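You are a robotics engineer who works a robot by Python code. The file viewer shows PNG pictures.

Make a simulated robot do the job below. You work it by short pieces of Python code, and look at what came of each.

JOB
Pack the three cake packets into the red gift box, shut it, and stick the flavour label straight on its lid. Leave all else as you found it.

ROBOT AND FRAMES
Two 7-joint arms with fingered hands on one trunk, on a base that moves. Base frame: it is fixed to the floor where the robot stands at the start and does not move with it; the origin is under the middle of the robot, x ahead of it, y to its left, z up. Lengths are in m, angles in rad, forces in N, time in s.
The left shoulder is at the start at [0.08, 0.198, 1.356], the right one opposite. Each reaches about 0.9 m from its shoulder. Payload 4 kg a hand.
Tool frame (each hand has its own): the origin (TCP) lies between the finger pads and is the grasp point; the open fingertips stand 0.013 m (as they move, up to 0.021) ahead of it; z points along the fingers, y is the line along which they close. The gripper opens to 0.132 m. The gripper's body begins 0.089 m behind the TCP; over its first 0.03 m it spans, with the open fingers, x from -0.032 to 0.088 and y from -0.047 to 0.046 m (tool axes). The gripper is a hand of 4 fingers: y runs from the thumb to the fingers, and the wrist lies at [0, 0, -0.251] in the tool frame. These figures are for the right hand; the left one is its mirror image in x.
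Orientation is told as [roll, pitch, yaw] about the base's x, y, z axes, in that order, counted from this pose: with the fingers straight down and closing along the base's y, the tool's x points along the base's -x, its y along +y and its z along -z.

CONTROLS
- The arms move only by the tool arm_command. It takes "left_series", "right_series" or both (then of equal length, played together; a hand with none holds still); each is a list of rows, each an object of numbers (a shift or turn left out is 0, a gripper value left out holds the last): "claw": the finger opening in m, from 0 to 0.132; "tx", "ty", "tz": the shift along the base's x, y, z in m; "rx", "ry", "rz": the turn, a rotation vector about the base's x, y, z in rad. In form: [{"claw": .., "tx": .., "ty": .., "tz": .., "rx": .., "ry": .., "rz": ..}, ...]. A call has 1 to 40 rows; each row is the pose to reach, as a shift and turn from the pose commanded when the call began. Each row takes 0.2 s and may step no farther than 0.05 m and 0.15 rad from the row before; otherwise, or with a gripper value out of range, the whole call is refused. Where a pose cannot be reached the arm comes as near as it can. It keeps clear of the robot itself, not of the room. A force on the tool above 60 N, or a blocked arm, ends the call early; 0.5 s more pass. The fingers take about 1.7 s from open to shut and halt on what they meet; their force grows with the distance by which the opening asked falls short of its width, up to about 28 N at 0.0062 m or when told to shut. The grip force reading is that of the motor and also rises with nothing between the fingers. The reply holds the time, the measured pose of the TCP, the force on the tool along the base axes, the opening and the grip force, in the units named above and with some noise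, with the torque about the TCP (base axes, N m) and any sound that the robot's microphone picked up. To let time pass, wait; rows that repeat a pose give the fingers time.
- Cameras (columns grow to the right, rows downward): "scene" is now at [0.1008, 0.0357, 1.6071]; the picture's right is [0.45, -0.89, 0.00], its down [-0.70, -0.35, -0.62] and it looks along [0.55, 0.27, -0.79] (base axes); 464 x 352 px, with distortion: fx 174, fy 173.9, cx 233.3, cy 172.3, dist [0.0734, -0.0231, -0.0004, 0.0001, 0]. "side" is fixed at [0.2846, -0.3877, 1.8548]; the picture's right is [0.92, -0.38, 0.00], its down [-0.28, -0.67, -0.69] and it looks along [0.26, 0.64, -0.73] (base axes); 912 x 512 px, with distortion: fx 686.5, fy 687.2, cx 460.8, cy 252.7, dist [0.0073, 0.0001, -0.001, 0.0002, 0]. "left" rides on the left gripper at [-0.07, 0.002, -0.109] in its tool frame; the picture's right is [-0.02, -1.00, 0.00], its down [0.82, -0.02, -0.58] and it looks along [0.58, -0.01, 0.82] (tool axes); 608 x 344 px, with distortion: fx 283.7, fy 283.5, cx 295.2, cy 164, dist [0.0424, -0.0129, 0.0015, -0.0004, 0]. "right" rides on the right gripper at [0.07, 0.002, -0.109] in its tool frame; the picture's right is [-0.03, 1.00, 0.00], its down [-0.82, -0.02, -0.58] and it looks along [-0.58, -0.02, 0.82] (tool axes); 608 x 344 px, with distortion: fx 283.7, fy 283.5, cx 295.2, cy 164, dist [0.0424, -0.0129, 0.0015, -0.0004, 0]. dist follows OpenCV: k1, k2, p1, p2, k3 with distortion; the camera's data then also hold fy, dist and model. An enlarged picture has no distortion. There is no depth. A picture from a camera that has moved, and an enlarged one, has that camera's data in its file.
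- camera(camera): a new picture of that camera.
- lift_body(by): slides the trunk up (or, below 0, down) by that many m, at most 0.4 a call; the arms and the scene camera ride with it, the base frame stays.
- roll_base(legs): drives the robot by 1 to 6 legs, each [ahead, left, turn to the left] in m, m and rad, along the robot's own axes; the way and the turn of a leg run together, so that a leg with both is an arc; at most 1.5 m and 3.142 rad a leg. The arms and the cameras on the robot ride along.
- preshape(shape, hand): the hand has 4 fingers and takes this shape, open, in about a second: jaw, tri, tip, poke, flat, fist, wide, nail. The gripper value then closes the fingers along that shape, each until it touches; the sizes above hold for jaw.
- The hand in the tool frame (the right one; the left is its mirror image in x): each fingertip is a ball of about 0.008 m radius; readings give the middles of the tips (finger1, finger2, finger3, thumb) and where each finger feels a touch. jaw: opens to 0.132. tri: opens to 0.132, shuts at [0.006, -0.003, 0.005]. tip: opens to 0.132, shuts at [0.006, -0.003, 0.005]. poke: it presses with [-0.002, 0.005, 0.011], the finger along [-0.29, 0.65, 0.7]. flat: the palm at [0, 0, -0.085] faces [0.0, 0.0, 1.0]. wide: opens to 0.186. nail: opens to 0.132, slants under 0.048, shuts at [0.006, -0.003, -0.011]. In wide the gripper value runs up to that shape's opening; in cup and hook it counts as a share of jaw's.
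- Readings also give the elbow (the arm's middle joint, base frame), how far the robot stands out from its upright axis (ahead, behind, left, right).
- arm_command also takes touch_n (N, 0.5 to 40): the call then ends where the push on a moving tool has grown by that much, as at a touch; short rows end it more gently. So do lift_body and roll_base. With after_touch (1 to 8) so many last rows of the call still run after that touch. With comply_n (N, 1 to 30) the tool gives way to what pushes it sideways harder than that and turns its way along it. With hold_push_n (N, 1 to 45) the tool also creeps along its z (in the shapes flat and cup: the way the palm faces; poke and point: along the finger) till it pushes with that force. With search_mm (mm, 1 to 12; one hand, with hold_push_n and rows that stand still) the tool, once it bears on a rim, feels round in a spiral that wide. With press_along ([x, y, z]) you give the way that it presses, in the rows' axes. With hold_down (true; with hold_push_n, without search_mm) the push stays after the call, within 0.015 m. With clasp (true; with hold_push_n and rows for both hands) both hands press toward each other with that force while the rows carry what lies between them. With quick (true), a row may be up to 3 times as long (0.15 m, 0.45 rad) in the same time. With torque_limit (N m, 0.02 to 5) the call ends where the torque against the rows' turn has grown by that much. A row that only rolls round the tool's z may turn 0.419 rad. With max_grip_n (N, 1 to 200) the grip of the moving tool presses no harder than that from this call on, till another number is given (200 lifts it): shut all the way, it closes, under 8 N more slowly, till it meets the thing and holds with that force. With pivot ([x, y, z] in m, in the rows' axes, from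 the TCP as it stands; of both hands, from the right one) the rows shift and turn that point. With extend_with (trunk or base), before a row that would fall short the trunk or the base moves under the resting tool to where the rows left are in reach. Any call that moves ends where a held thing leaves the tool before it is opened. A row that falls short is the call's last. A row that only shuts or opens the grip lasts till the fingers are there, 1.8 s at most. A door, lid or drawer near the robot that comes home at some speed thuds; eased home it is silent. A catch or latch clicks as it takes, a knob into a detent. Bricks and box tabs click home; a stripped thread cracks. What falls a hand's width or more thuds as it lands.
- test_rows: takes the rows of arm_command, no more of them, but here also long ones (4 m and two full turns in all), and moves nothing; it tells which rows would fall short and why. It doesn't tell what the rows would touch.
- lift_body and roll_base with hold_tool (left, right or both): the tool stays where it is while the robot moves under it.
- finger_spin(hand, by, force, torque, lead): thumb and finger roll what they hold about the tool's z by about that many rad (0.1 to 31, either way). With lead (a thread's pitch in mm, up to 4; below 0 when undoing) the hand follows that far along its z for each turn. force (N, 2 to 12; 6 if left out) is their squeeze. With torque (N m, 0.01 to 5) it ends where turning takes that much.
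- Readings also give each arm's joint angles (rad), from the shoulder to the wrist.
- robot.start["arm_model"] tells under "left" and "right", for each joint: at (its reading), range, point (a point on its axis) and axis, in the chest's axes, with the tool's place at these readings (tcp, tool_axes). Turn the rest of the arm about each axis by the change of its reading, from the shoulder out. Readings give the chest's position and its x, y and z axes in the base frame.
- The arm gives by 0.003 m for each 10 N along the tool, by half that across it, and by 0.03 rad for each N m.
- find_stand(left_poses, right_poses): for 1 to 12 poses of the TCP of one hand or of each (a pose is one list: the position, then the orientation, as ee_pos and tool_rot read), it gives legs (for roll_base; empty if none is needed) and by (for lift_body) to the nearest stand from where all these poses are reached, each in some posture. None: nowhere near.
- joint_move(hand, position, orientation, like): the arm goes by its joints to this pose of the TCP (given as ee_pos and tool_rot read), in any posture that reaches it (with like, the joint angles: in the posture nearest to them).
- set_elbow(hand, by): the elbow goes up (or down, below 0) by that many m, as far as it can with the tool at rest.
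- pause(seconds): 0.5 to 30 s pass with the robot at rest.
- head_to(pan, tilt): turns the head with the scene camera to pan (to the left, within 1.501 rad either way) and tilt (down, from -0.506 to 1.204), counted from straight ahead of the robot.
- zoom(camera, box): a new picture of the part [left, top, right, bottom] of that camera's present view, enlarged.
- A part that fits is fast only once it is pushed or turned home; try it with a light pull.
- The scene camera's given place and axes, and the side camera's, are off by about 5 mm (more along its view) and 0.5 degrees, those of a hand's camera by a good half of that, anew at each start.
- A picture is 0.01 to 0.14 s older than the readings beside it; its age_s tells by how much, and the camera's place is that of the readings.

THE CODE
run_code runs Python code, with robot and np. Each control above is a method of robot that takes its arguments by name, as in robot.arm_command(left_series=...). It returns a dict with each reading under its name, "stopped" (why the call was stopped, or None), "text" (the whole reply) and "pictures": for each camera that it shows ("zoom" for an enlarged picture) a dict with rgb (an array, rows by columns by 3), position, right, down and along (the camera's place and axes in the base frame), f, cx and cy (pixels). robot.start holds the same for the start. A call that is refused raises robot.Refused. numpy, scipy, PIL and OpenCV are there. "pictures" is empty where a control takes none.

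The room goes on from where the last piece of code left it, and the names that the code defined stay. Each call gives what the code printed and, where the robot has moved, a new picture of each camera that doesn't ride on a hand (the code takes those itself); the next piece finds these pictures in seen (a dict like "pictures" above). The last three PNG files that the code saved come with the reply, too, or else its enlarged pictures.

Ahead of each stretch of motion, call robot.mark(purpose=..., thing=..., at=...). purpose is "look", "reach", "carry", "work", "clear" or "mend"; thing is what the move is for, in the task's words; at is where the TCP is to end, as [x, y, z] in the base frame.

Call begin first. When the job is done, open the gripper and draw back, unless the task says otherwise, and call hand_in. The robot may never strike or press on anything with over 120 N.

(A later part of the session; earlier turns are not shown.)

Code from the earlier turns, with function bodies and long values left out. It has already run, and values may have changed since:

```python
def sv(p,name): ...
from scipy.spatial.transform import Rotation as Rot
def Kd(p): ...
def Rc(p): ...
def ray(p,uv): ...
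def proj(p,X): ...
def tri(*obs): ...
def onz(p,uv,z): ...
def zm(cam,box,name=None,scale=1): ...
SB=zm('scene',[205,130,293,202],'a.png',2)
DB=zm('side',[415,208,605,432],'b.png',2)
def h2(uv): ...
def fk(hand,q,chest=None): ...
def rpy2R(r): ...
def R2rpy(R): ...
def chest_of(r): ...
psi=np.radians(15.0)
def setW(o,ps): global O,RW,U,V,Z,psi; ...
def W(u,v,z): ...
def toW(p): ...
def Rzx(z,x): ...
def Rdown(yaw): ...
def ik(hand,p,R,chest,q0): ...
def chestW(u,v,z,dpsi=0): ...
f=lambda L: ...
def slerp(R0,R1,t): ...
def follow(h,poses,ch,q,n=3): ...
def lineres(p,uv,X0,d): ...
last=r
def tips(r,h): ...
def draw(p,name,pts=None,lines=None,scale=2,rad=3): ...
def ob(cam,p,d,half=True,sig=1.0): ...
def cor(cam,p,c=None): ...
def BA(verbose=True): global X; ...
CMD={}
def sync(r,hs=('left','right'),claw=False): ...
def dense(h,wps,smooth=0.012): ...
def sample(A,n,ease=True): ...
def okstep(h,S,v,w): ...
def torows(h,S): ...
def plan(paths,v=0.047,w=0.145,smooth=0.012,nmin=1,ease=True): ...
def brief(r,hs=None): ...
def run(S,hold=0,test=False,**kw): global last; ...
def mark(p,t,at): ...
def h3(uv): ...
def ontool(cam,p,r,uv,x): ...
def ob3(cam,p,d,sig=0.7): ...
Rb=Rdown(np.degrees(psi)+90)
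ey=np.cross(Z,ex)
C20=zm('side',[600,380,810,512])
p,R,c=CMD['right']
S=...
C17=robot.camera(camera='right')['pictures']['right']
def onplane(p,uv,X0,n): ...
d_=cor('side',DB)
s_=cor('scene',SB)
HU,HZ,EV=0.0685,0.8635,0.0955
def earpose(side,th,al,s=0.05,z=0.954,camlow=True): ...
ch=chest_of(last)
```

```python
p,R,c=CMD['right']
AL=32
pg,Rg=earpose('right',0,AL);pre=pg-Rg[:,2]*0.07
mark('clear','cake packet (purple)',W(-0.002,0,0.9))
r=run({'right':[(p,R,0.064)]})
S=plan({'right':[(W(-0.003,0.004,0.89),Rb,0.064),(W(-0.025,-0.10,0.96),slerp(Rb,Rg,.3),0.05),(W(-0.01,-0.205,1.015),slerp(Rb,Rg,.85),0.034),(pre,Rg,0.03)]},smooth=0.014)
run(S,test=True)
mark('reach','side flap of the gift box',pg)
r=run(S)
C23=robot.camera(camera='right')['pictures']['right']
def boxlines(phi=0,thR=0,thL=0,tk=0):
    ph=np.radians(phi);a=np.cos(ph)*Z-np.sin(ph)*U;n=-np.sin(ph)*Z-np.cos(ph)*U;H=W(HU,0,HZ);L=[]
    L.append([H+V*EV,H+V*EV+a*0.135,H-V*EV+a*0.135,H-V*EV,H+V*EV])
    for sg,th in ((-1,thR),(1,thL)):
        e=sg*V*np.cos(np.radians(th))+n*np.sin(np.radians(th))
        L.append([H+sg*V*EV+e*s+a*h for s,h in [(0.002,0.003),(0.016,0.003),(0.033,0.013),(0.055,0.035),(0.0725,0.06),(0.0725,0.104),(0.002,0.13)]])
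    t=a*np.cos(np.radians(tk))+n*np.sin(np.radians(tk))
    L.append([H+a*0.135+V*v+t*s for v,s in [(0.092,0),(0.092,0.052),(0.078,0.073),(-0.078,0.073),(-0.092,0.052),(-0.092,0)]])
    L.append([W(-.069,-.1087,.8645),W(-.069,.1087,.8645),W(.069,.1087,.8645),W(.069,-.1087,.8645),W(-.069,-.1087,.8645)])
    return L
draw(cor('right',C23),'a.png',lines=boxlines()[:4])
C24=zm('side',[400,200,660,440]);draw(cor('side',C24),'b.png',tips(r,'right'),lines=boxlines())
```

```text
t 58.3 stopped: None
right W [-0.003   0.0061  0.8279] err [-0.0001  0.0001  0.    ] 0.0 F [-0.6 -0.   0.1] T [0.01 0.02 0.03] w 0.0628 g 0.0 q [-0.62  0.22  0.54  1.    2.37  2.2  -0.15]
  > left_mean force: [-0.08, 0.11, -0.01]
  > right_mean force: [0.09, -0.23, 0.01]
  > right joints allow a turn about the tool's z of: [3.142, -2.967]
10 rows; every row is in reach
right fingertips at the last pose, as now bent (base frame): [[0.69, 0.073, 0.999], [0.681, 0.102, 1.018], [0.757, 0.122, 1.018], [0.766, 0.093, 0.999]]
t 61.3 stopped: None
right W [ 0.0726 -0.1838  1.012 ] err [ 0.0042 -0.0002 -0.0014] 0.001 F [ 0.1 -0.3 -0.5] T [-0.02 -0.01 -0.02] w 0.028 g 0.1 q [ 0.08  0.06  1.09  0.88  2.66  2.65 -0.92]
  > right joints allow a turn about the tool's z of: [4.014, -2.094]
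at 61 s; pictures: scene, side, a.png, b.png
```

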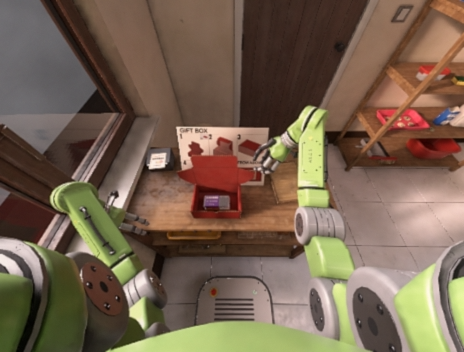

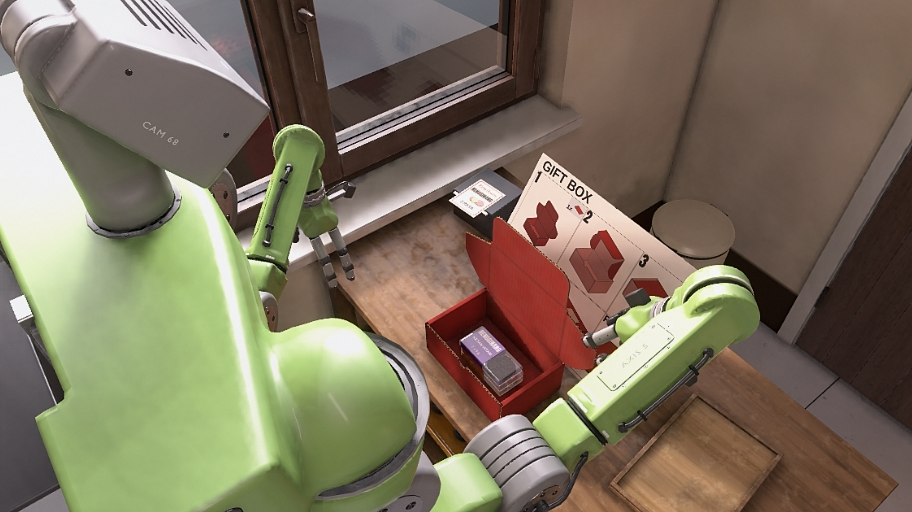

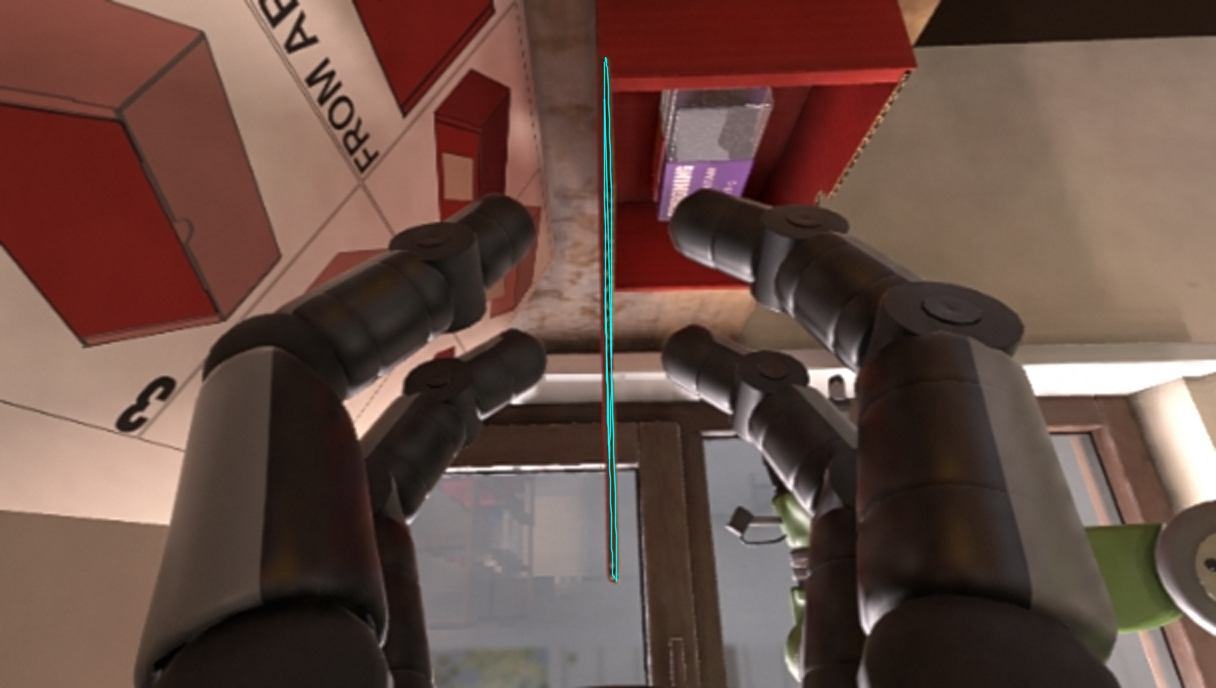

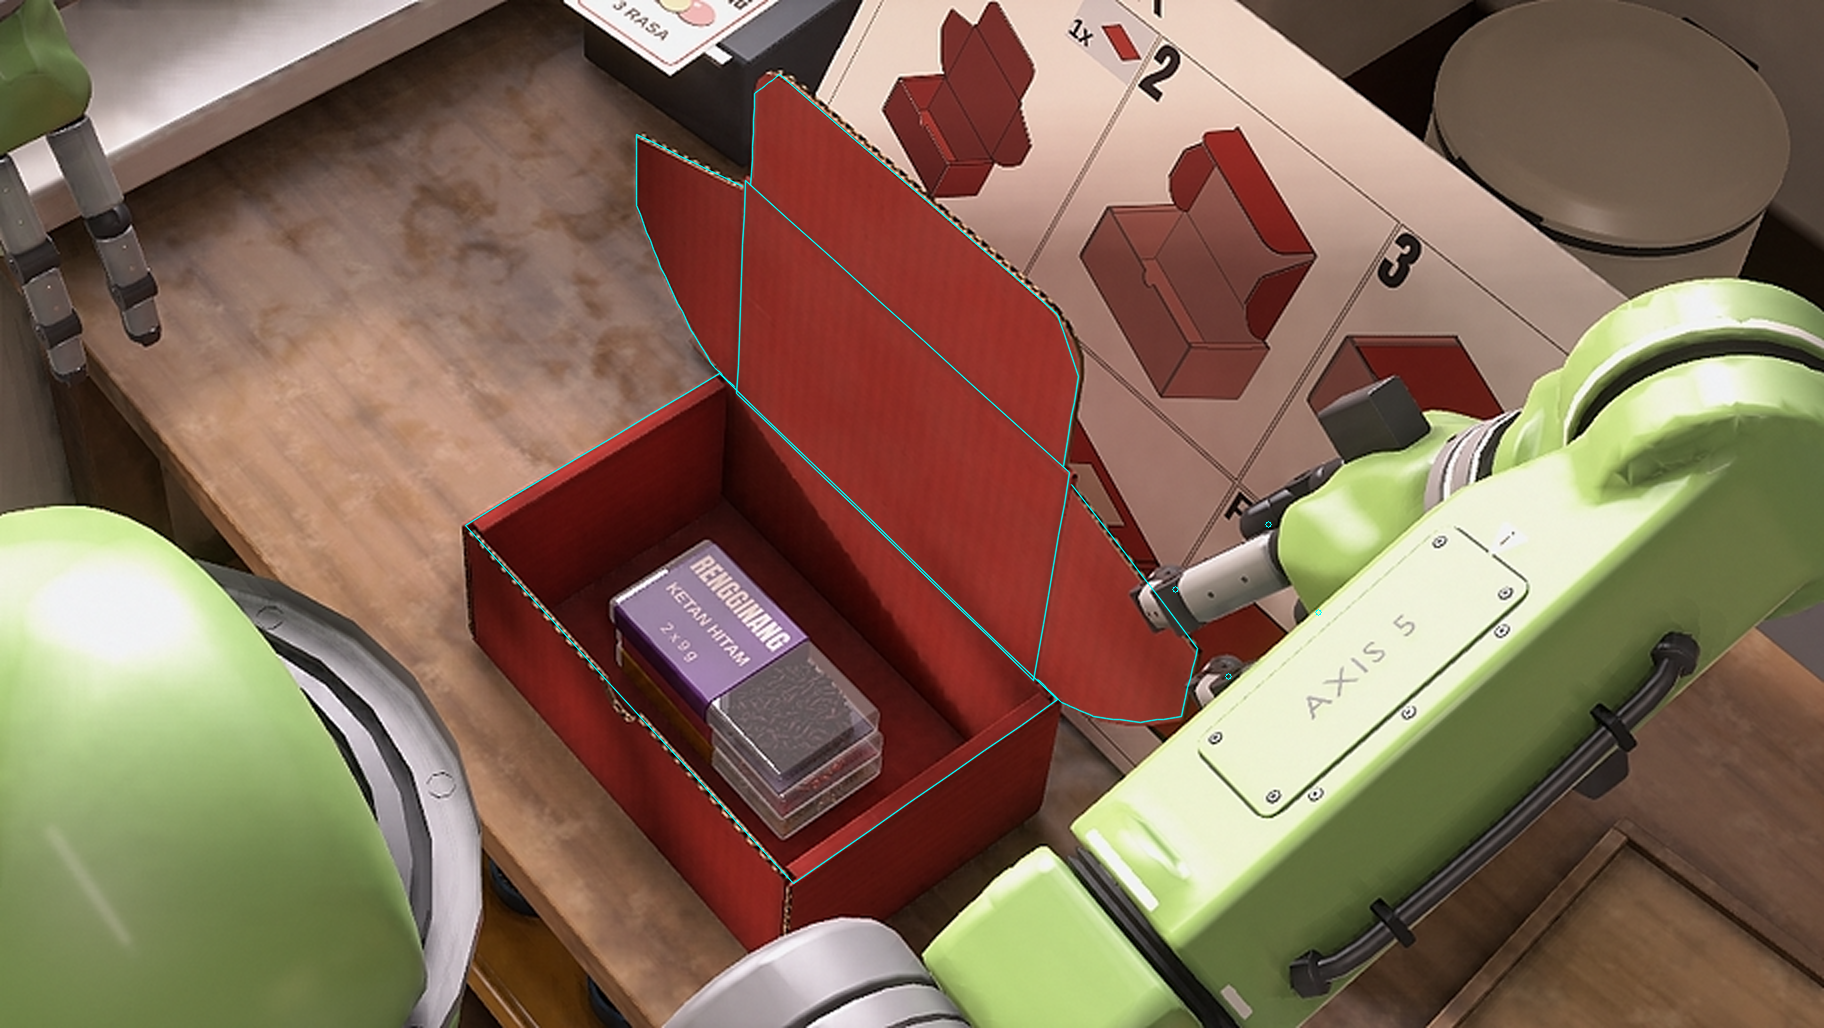

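```python
K1=zm('right',[200,20,280,110],'c.png')
sync(last,['right'])
S=plan({'right':[(pg-Rg[:,2]*0.02,Rg,0.022),(pg,Rg,0.012)]},v=0.03,smooth=0.006)
S['right'].append((pg,Rg,0.005))
r=run(S,max_grip_n=6)
mark('work','side flap of the gift box',earpose('right',125,AL)[0])
def arc(side,t0,t1,step=7.5,claw=None,**k):
    n=int(np.ceil(abs(t1-t0)/step));c=CMD[side][2] if claw is None else claw
    return [earpose(side,t,AL,**k)+(c,) for t in np.linspace(t0,t1,n+1)[1:]]
r=run({'right':arc('right',0,45)},hold=0)
C24=zm('side',[400,200,660,440]);draw(cor('side',C24),'b.png',tips(r,'right'),lines=boxlines(thR=45))
C25=zm('scene',[170,140,280,225]);draw(cor('scene',C25),'a.png',lines=boxlines(thR=45))
```

```text
t 63.6 stopped: None
right W [ 0.0657 -0.1449  0.954 ] err [-0.0028 -0.0002  0.    ] 0.001 F [-0.1 -0.8 -0.3] T [ 0.01 -0.    0.02] w 0.0059 g 5.9 q [-0.    0.04  0.91  1.    2.82  2.41 -0.71]
  > right_touch: [[0.0179, 0.0009, 0.0041], [-0.0188, 0.0008, 0.0035], [-0.0184, -0.0017, 0.0042], [0.0191, -0.0011, 0.0045]]
  > right joints allow a turn about the tool's z of: [3.665, -2.269]
t 65.3 stopped: None
right W [ 0.031  -0.1306  0.9556] err [-0.0021 -0.0003  0.0016] 0.011 F [-0.7 -2.4  1.5] T [-0.11 -0.04  0.06] w 0.0056 g 4.8 q [-0.16 -0.35  0.87  1.61  2.79  2.02  0.38]
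  > right_touch: [[0.018, -0.0009, 0.0034], [-0.0192, 0.0033, 0.0046], [-0.0177, 0.0001, 0.0034], [0.0192, -0.0044, 0.0038]]
  > right joints allow a turn about the tool's z of: [2.618, -3.316]
at 65 s; pictures: scene, side, c.png, b.png, a.png
```

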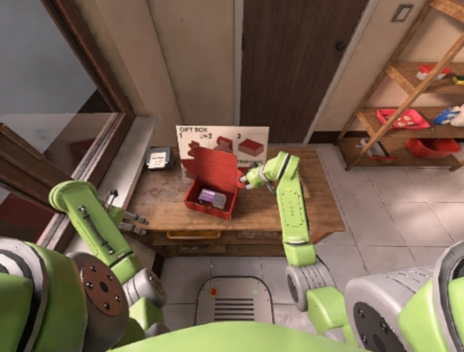

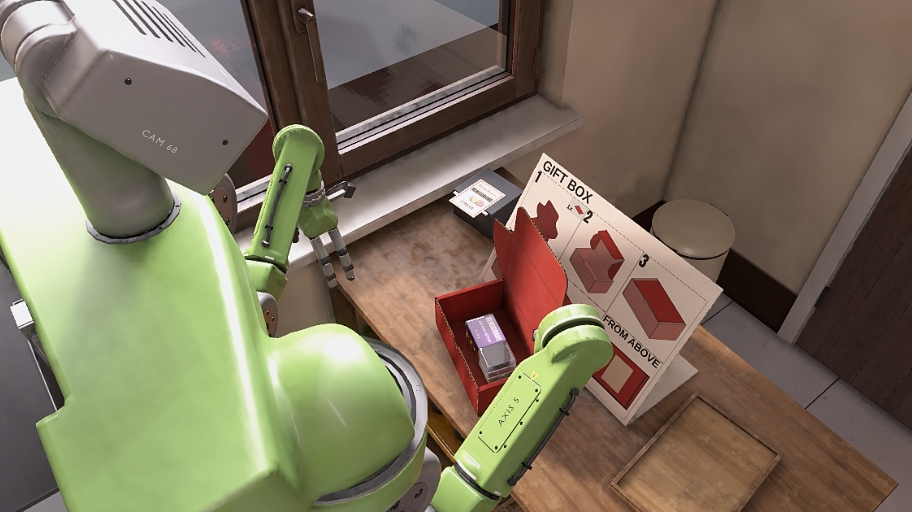

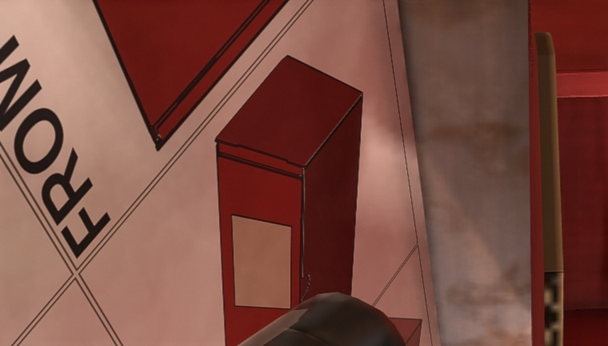

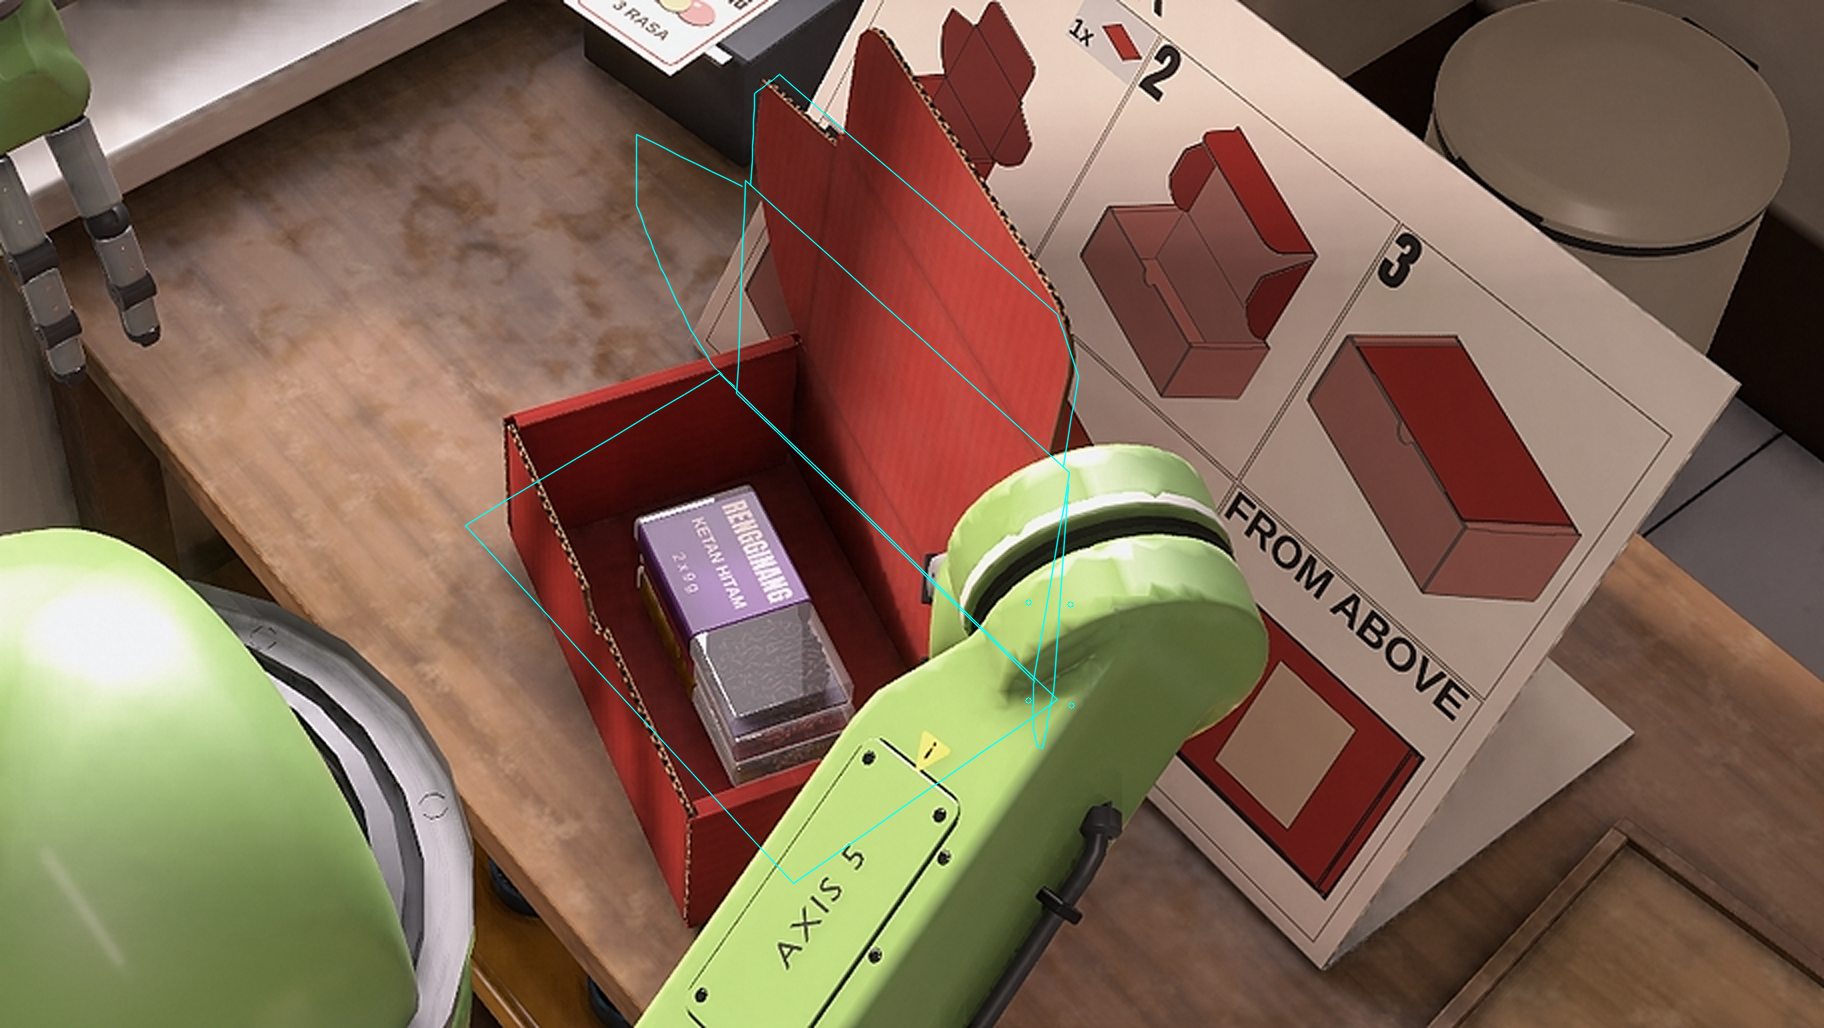

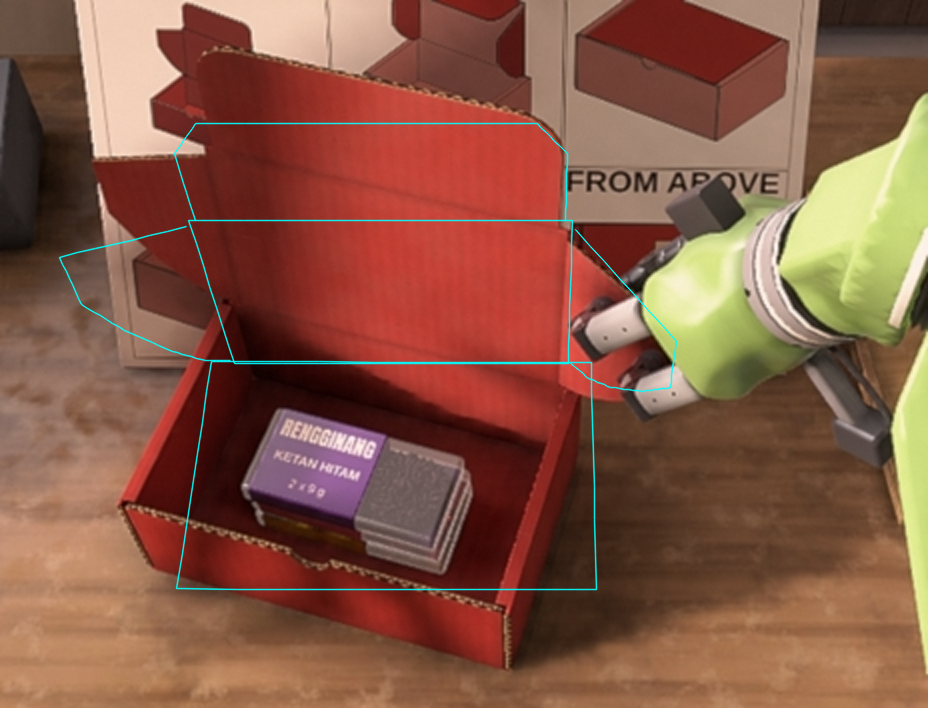

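```python
s_,d_=cor('scene',C25),cor('side',C24)
Q={}
for n,a,b in [('FLtop',(120,504),(505,420)),('FRtop',(513,610),(693,808)),('FRbot',(509,668),(689,925)),('BLtop',(224,300),(796,334)),('earLtip',(93,159),(762,80)),('lidL',(205,156),(838,138))]:
    Q[n],e=tri((s_,h2(a)),(d_,h2(b)));print(n,toW(Q[n]),e,toW(X[n]))
d=Q['FLtop']-Q['FRtop'];print('yaw',np.degrees(np.arctan2(d[1],d[0])-psi)-90)
d=Q['earLtip']-Q['lidL'];print('ear yaw',np.degrees(np.arctan2(d[1],d[0])-psi)-90)
K2=zm('side',[480,140,740,430],'a.png')
draw(robot.camera(camera='right')['pictures']['right'],'b.png')
```

```text
FLtop [-0.0202  0.1465  0.8622] [0.0004, 0.0004] [-0.0684  0.109   0.8641]
FRtop [-0.0852 -0.066   0.8785] [0.0009, 0.0009] [-0.0692 -0.1089  0.8641]
FRbot [-0.0816 -0.0625  0.7832] [0.0002, 0.0002] [-0.0686 -0.1084  0.7823]
BLtop [0.1124 0.1069 0.8626] [0.0003, 0.0003] [0.0692 0.1086 0.8616]
earLtip [0.1337 0.1622 0.9666] [0.0006, 0.0006] [0.0696 0.1679 0.9654]
lidL [0.1178 0.0954 0.991 ] [0.0013, 0.0013] [0.0702 0.0968 0.9972]
yaw -16.99305187812071
ear yaw -13.395658676619817
at 65 s; pictures: a.png, b.png
```

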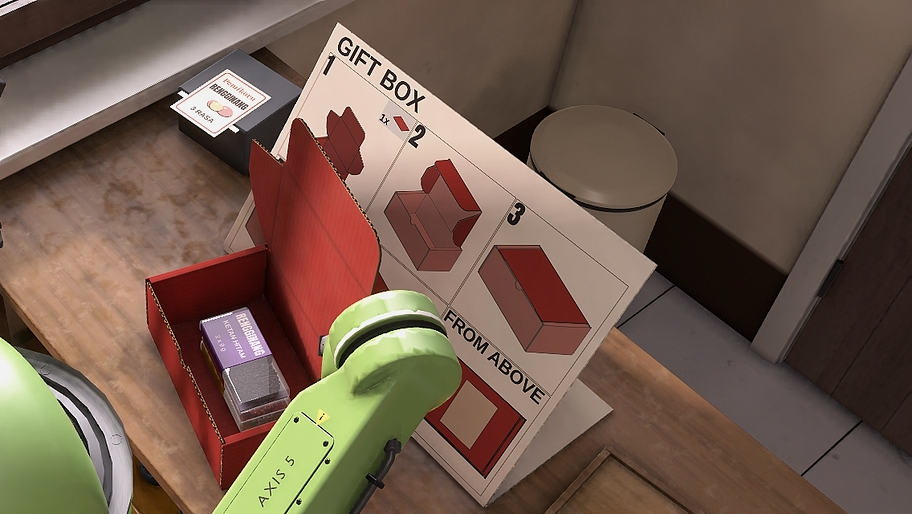

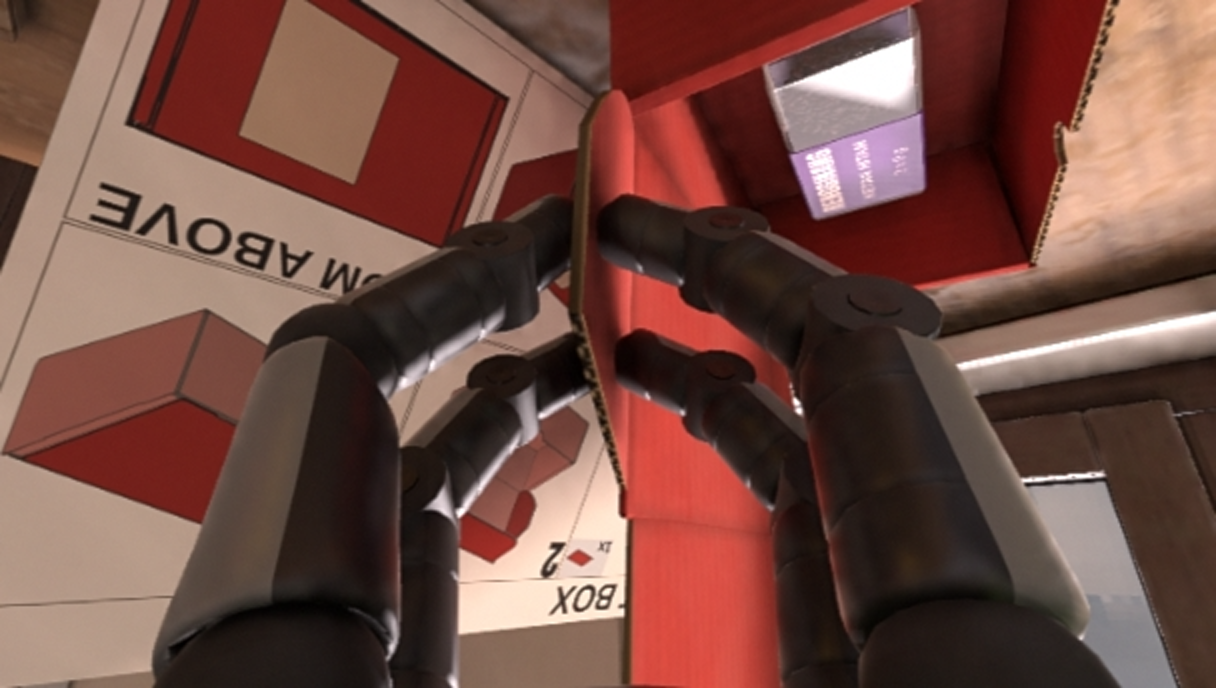

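```python
def ear_at(side,cu,cv,th,al=AL,s=0.05,z=0.954):
    p,R=earpose(side,th,al,s,z);sg=1 if side=='left' else -1
    return p+(cu-HU)*U+(cv-sg*EV)*V,R
sync(last,['left'])
pgL,RgL=ear_at('left',0.115,0.094,-14);preL=pgL-RgL[:,2]*0.07
y0=np.degrees(psi)
wp=[(W(-0.13,0.33,0.94),Rdown(y0-70),0.10),(W(-0.08,0.30,0.98),Rdown(y0-140),0.07),(W(-0.02,0.26,1.01),Rdown(y0-210),0.05),(W(0.06,0.22,1.025),slerp(Rdown(y0-265),RgL,0.4),0.035),(preL,RgL,0.03)]
S=plan({'left':wp},smooth=0.02,w=0.148)
run(S,test=True)
```

```text
37 rows; left hand would fall short: row 23, 24, 25, 26, 27, 28, 29, 30, 31, 32, 33, 34, 35, 36, 37 (row 23: joint 3, 7 at its end (1 is at the shoulder); short by 0.004 m and 2.339 rad; another posture of the arm reaches the last pose; with extend_with the robot looks for a place from which the rows are in reach)
left fingertips at the last pose, as now bent (base frame): [[0.62, 0.474, 1.0], [0.62, 0.444, 1.019], [0.768, 0.445, 1.019], [0.768, 0.476, 1.0]]
at 65 s; pictures: scene, side
```

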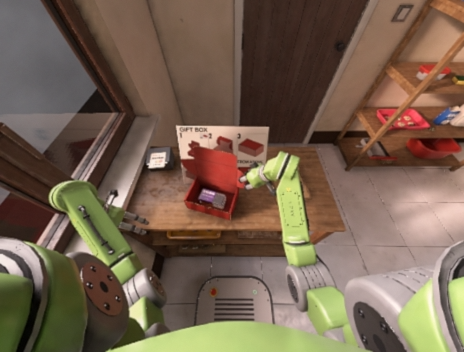

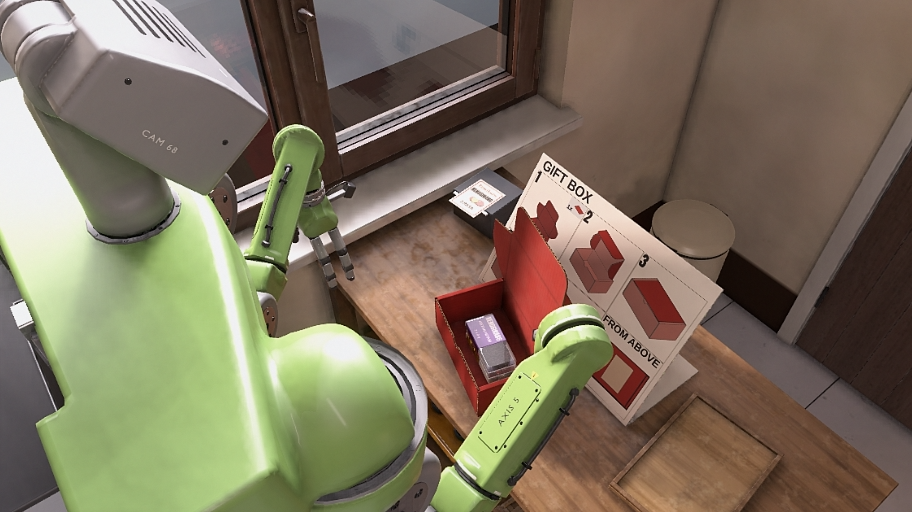

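```python
def torows(h,S):
    p0,R0,c0=CMD[h];rows=[];usec=any(abs(s[2]-c0)>1e-5 for s in S);pv=np.zeros(3)
    for p,R,c in S:
        d=p-p0;rv=Rot.from_matrix(R@R0.T).as_rotvec();m=np.linalg.norm(rv)
        if m>1e-6:
            alt=rv/m*(m-2*np.pi)
            if np.linalg.norm(alt-pv)<np.linalg.norm(rv-pv): rv=alt
        pv=rv;row=dict(zip(['tx','ty','tz','rx','ry','rz'],map(float,np.r_[d,rv])))
        if usec: row['claw']=float(np.clip(c,0,0.132))
        rows.append(row)
    return rows
try: run(S,test=True)
except Exception as e: print(e)
ch=chest_of(last)
for (q,e,em) in follow('left',[(w[0],w[1]) for w in wp]+[(pgL,RgL)]+[earpose('left',t,AL) for t in (0,65,130)],ch,np.array(last['left_joint angles']),2): print(q.round(2),round(e,2))
```

```text
37 rows; every row is in reach
left fingertips at the last pose, as now bent (base frame): [[0.62, 0.474, 1.0], [0.62, 0.444, 1.019], [0.768, 0.445, 1.019], [0.768, 0.476, 1.0]]
[ 0.68 -0.54  1.3   1.29  1.28 -2.84  0.95] 0.0
[ 0.53 -0.51  1.55  1.02  1.28 -2.84 -0.12] 0.0
[ 0.37 -0.33  1.62  0.76  1.28 -2.84 -1.18] 0.0
[ 0.33  0.16  1.38  0.42  1.5  -2.84 -2.14] 0.0
[ 0.33  0.79  0.64  0.3   1.63 -2.67 -2.44] 0.0
[ 0.28  0.64  0.58  0.47  1.53 -2.54 -2.51] 0.0
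[ 0.34  0.12  1.05  0.65  1.63 -2.59 -2.23] 0.0
[ 0.19 -0.62  1.15  1.52  0.94 -1.93 -1.49] 0.0
[-0.4  -0.47  1.19  1.29  0.24 -2.13  0.11] 0.0
at 65 s; pictures: scene, side
```

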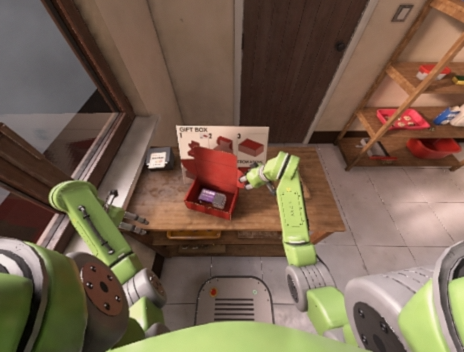

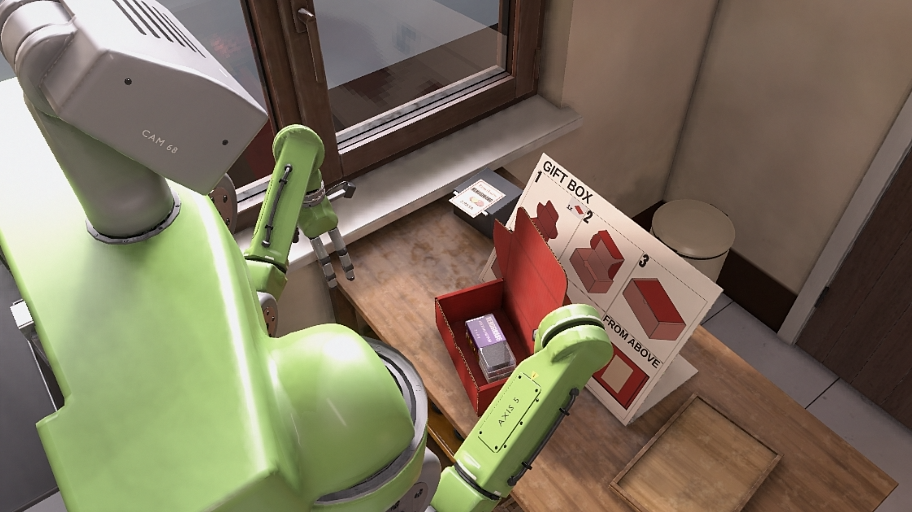

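```python
mark('reach','side flap of the gift box',pgL)
r=run(S);st5=r
C26=robot.camera(camera='left')['pictures']['left']
eL=np.array([np.sin(np.radians(14)),np.cos(np.radians(14)),0])@RW.T
draw(cor('left',C26),'a.png',tips(r,'left'),lines=[[W(0.115,0.094,HZ)+eL*s+Z*h for s,h in [(0.002,0.003),(0.016,0.003),(0.033,0.013),(0.055,0.035),(0.0725,0.06),(0.0725,0.104),(0.002,0.13)]]])
C27=zm('side',[400,150,660,440]);draw(cor('side',C27),'b.png',tips(r,'left'))
brief(r)
```

```text
t 74.0 stopped: None
left W [0.1356 0.1797 1.0161] err [-0.0007  0.0011  0.0027] 0.004 F [-0.4  0.2 -0.2] T [-0.03  0.02 -0.01] w 0.0293 g 0.1 q [ 0.33  0.75  0.64  0.35  1.68 -2.72 -2.4 ]
  > right_touch: [[0.0178, -0.0007, 0.0051], [-0.0187, 0.0033, 0.0048], [-0.0183, 0.0002, 0.0037], [0.0188, -0.0034, 0.005]]
  > left joints allow a turn about the tool's z of: [0.698, -5.585]
t 74.0 stopped: None
left W [0.1356 0.1797 1.0161] err [-0.0007  0.0011  0.0027] 0.004 F [-0.4  0.2 -0.2] T [-0.03  0.02 -0.01] w 0.0293 g 0.1 q [ 0.33  0.75  0.64  0.35  1.68 -2.72 -2.4 ]
right W [ 0.0311 -0.1302  0.9551] err [-0.0021  0.0002  0.0011] 0.01 F [-1.4  1.  -0.2] T [-0.05 -0.04  0.13] w 0.0049 g 3.8 q [-0.16 -0.34  0.84  1.62  2.79  2.    0.38]
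  > right_touch: [[0.0178, -0.0007, 0.0051], [-0.0187, 0.0033, 0.0048], [-0.0183, 0.0002, 0.0037], [0.0188, -0.0034, 0.005]]
  > left joints allow a turn about the tool's z of: [0.698, -5.585]
at 74 s; pictures: scene, side, a.png, b.png
```

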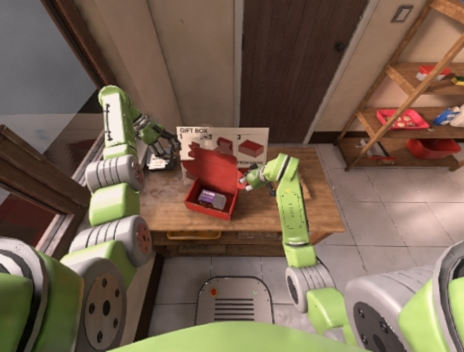

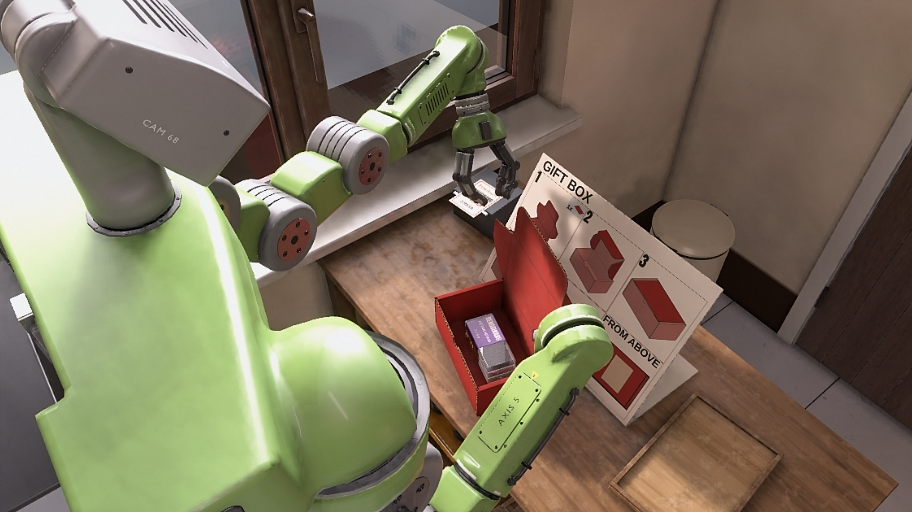

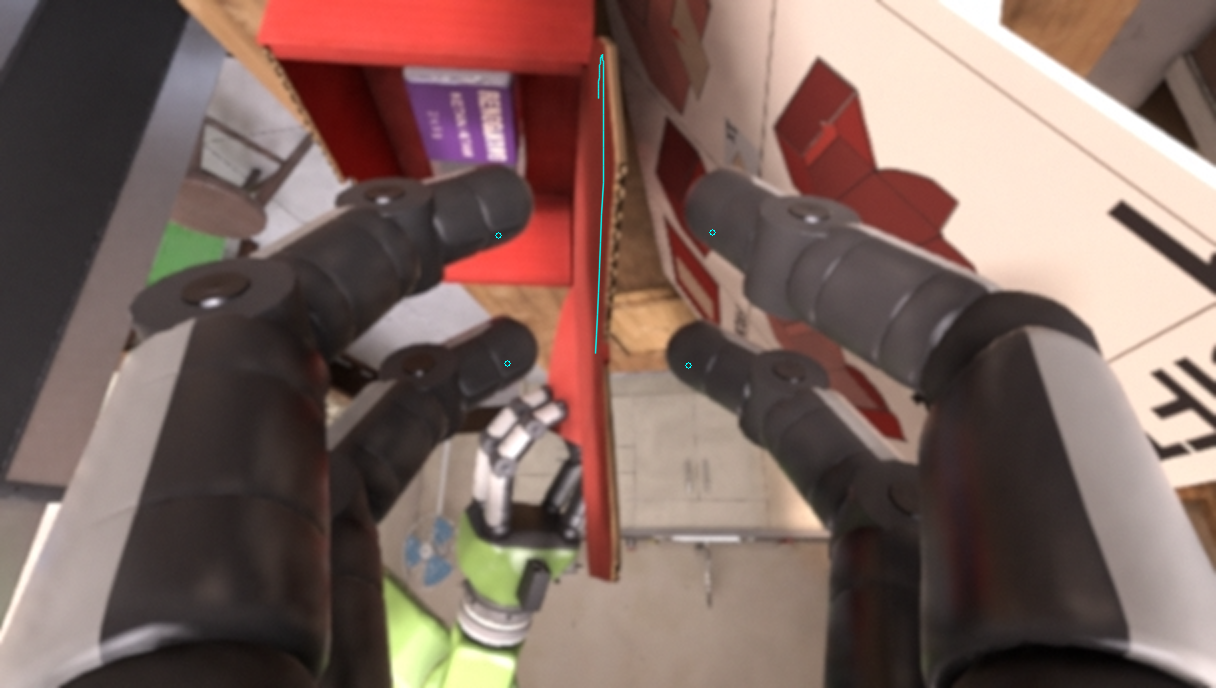

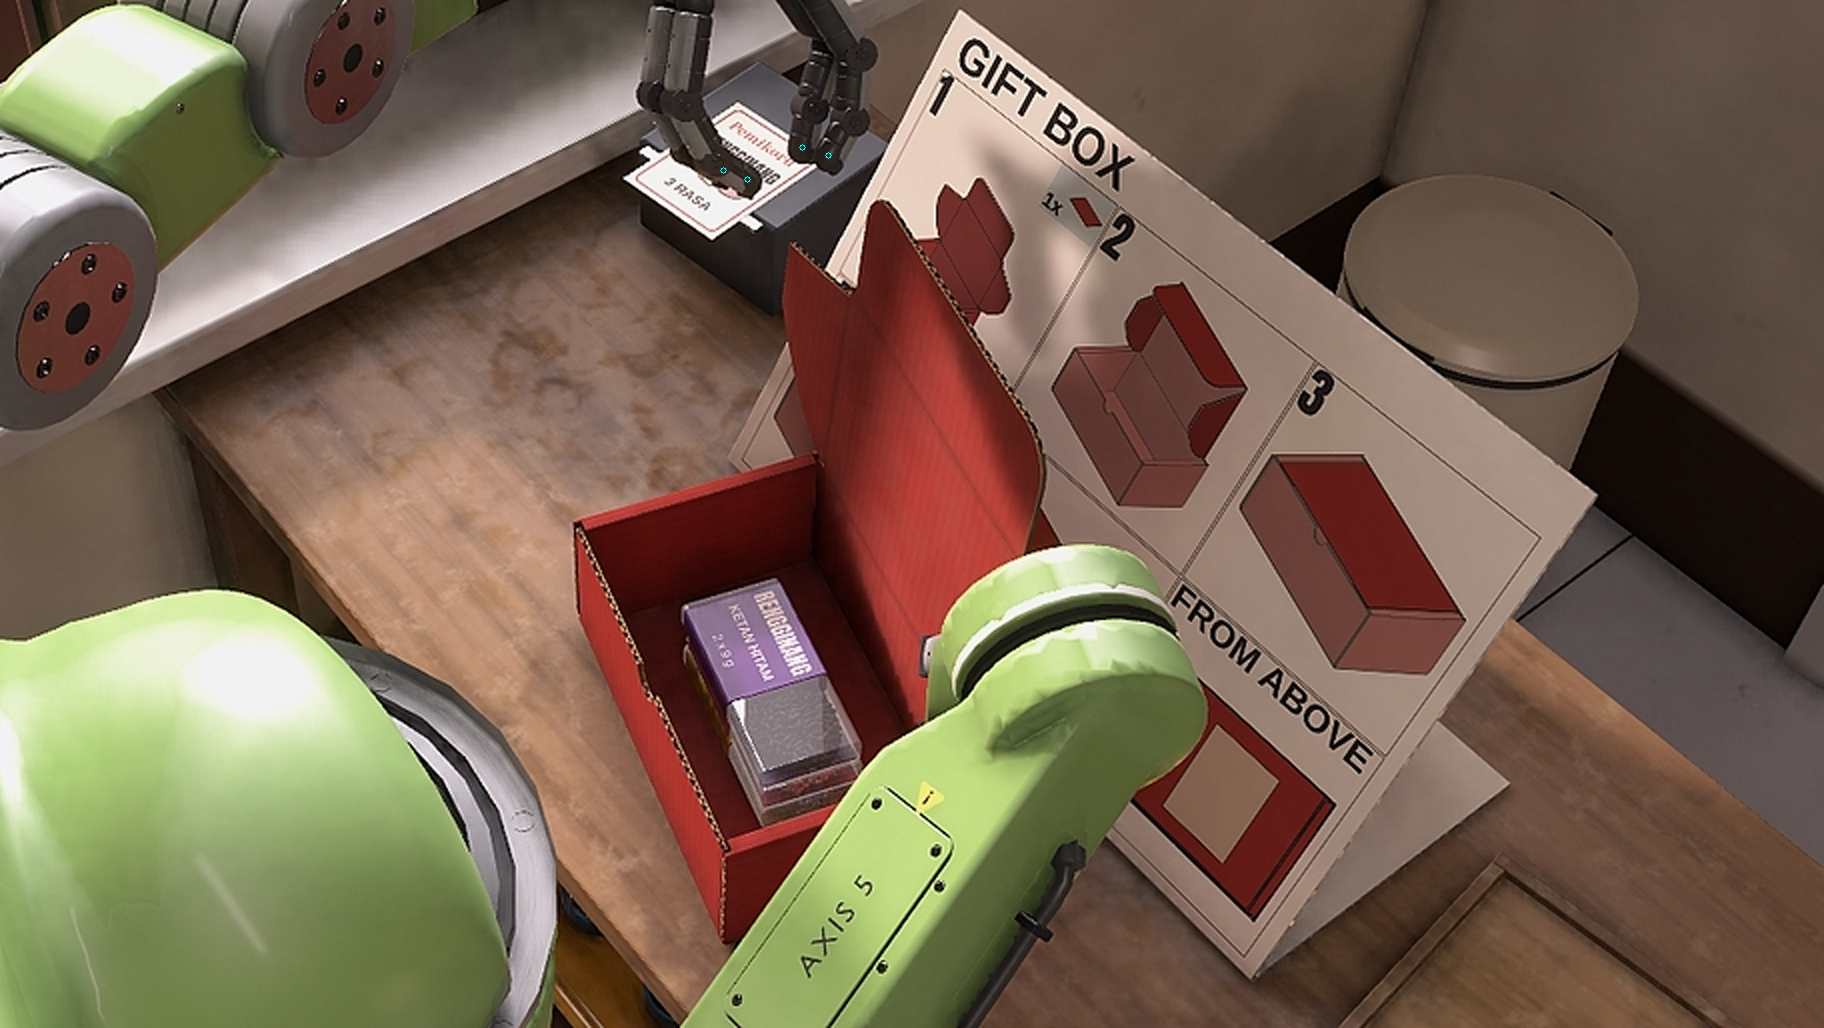

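```python
sync(last,['left'])
pgL,RgL=ear_at('left',0.117,0.094,-14)
S=plan({'left':[(pgL-RgL[:,2]*0.02,RgL,0.022),(pgL,RgL,0.012)]},v=0.03,smooth=0.006)
S['left'].append((pgL,RgL,0.0))
pr,Rr,_=CMD['right'];S['right']=[(pr,Rr,0.0)]*len(S['left'])
r=run(S,max_grip_n=10)
def earlead(side,th,lead,cu=HU,cv=None):
    sg=1 if side=='left' else -1;cv=sg*EV if cv is None else cv
    return ear_at(side,cu,cv,th)[0],ear_at(side,cu,cv,th+lead)[1],0.0
mark('work','side flaps of the gift box',earlead('left',55,6)[0])
n=12;SL_=[];SR_=[]
for t in np.linspace(0,1,n+1)[1:]:
    k=min(1,t*1.4);k=k*k*(3-2*k)
    cR=np.array([0.061,-0.090])*(1-k)+np.array([HU,-EV])*k;a=np.radians(-17)*(1-k);cL=cR+0.191*np.array([-np.sin(a),np.cos(a)])
    SL_.append(earlead('left',-14+69*t,6*min(1,2*t),*cL));SR_.append(earlead('right',37+18*t,8-2*t,*cR))
print(toW(SR_[0][0]),toW(SL_[0][0]),toW(pgL))
r=run({'left':SL_,'right':SR_})
C24=zm('side',[400,200,660,440]);draw(cor('side',C24),'b.png',lines=boxlines(thR=55,thL=55),scale=1)
C25=zm('scene',[170,140,280,225]);draw(cor('scene',C25),'a.png',lines=boxlines(thR=55,thL=55))
draw(robot.camera(camera='right')['pictures']['right'],'c.png')
```

```text
t 76.1 stopped: None
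left W [0.1279 0.1415 0.9513] err [-0.001  -0.0013 -0.0027] 0.005 F [ 0.3 -0.8 -0.8] T [0.   0.01 0.01] w 0.0011 g 10.6 q [ 0.28  0.64  0.53  0.54  1.56 -2.57 -2.49]
right W [ 0.0322 -0.1307  0.9543] err [-0.0009 -0.0001  0.0003] 0.01 F [-0.2  0.9  0.4] T [-0.03 -0.04  0.09] w 0.0056 g 10.0 q [-0.16 -0.34  0.84  1.62  2.79  2.    0.38]
  > left_touch: [[-0.0189, 0.002, 0.0053], [0.0184, 0.0002, 0.0048], [0.0186, -0.0024, 0.0035], [-0.0184, -0.0013, 0.0041]]
  > right_touch: [[0.0185, -0.0002, 0.0042], [-0.019, 0.0023, 0.0037], [-0.0181, -0.0006, 0.004], [0.0191, -0.0037, 0.0026]]
  > left joints allow a turn about the tool's z of: [0.698, -5.76]
  > right joints allow a turn about the tool's z of: [2.618, -3.316]
[ 0.0302 -0.1293  0.954 ] [0.1223 0.1425 0.954 ] [0.1291 0.1425 0.954 ]
t 79.1 stopped: None
left W [0.0272 0.1237 0.9529] err [-0.0002 -0.0005 -0.0011] 0.005 F [-0.   0.7  1.8] T [ 0.06 -0.05 -0.14] w 0.0006 g 10.0 q [ 0.23 -0.56  1.08  1.53  1.01 -1.98 -1.56]
right W [ 0.0251 -0.1238  0.955 ] err [-0.0024 -0.0003  0.001 ] 0.011 F [ 0.  -0.6  2.9] T [-0.06 -0.03  0.11] w 0.0056 g 9.5 q [-0.29 -0.38  0.82  1.7   2.63  1.93  0.76]
  > left_touch: [[-0.0184, 0.0008, 0.0046], [0.0191, 0.0029, 0.0053], [0.0184, -0.0014, 0.0042], [-0.0188, -0.0018, 0.0049]]
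  > right_touch: [[0.0175, -0.0005, 0.004], [-0.019, 0.0031, 0.0046], [-0.0179, 0.0008, 0.0032], [0.019, -0.003, 0.0036]]
  > left joints allow a turn about the tool's z of: [1.571, -1.047]
  > right joints allow a turn about the tool's z of: [2.269, -3.84]
at 79 s; pictures: scene, side, b.png, a.png, c.png
```

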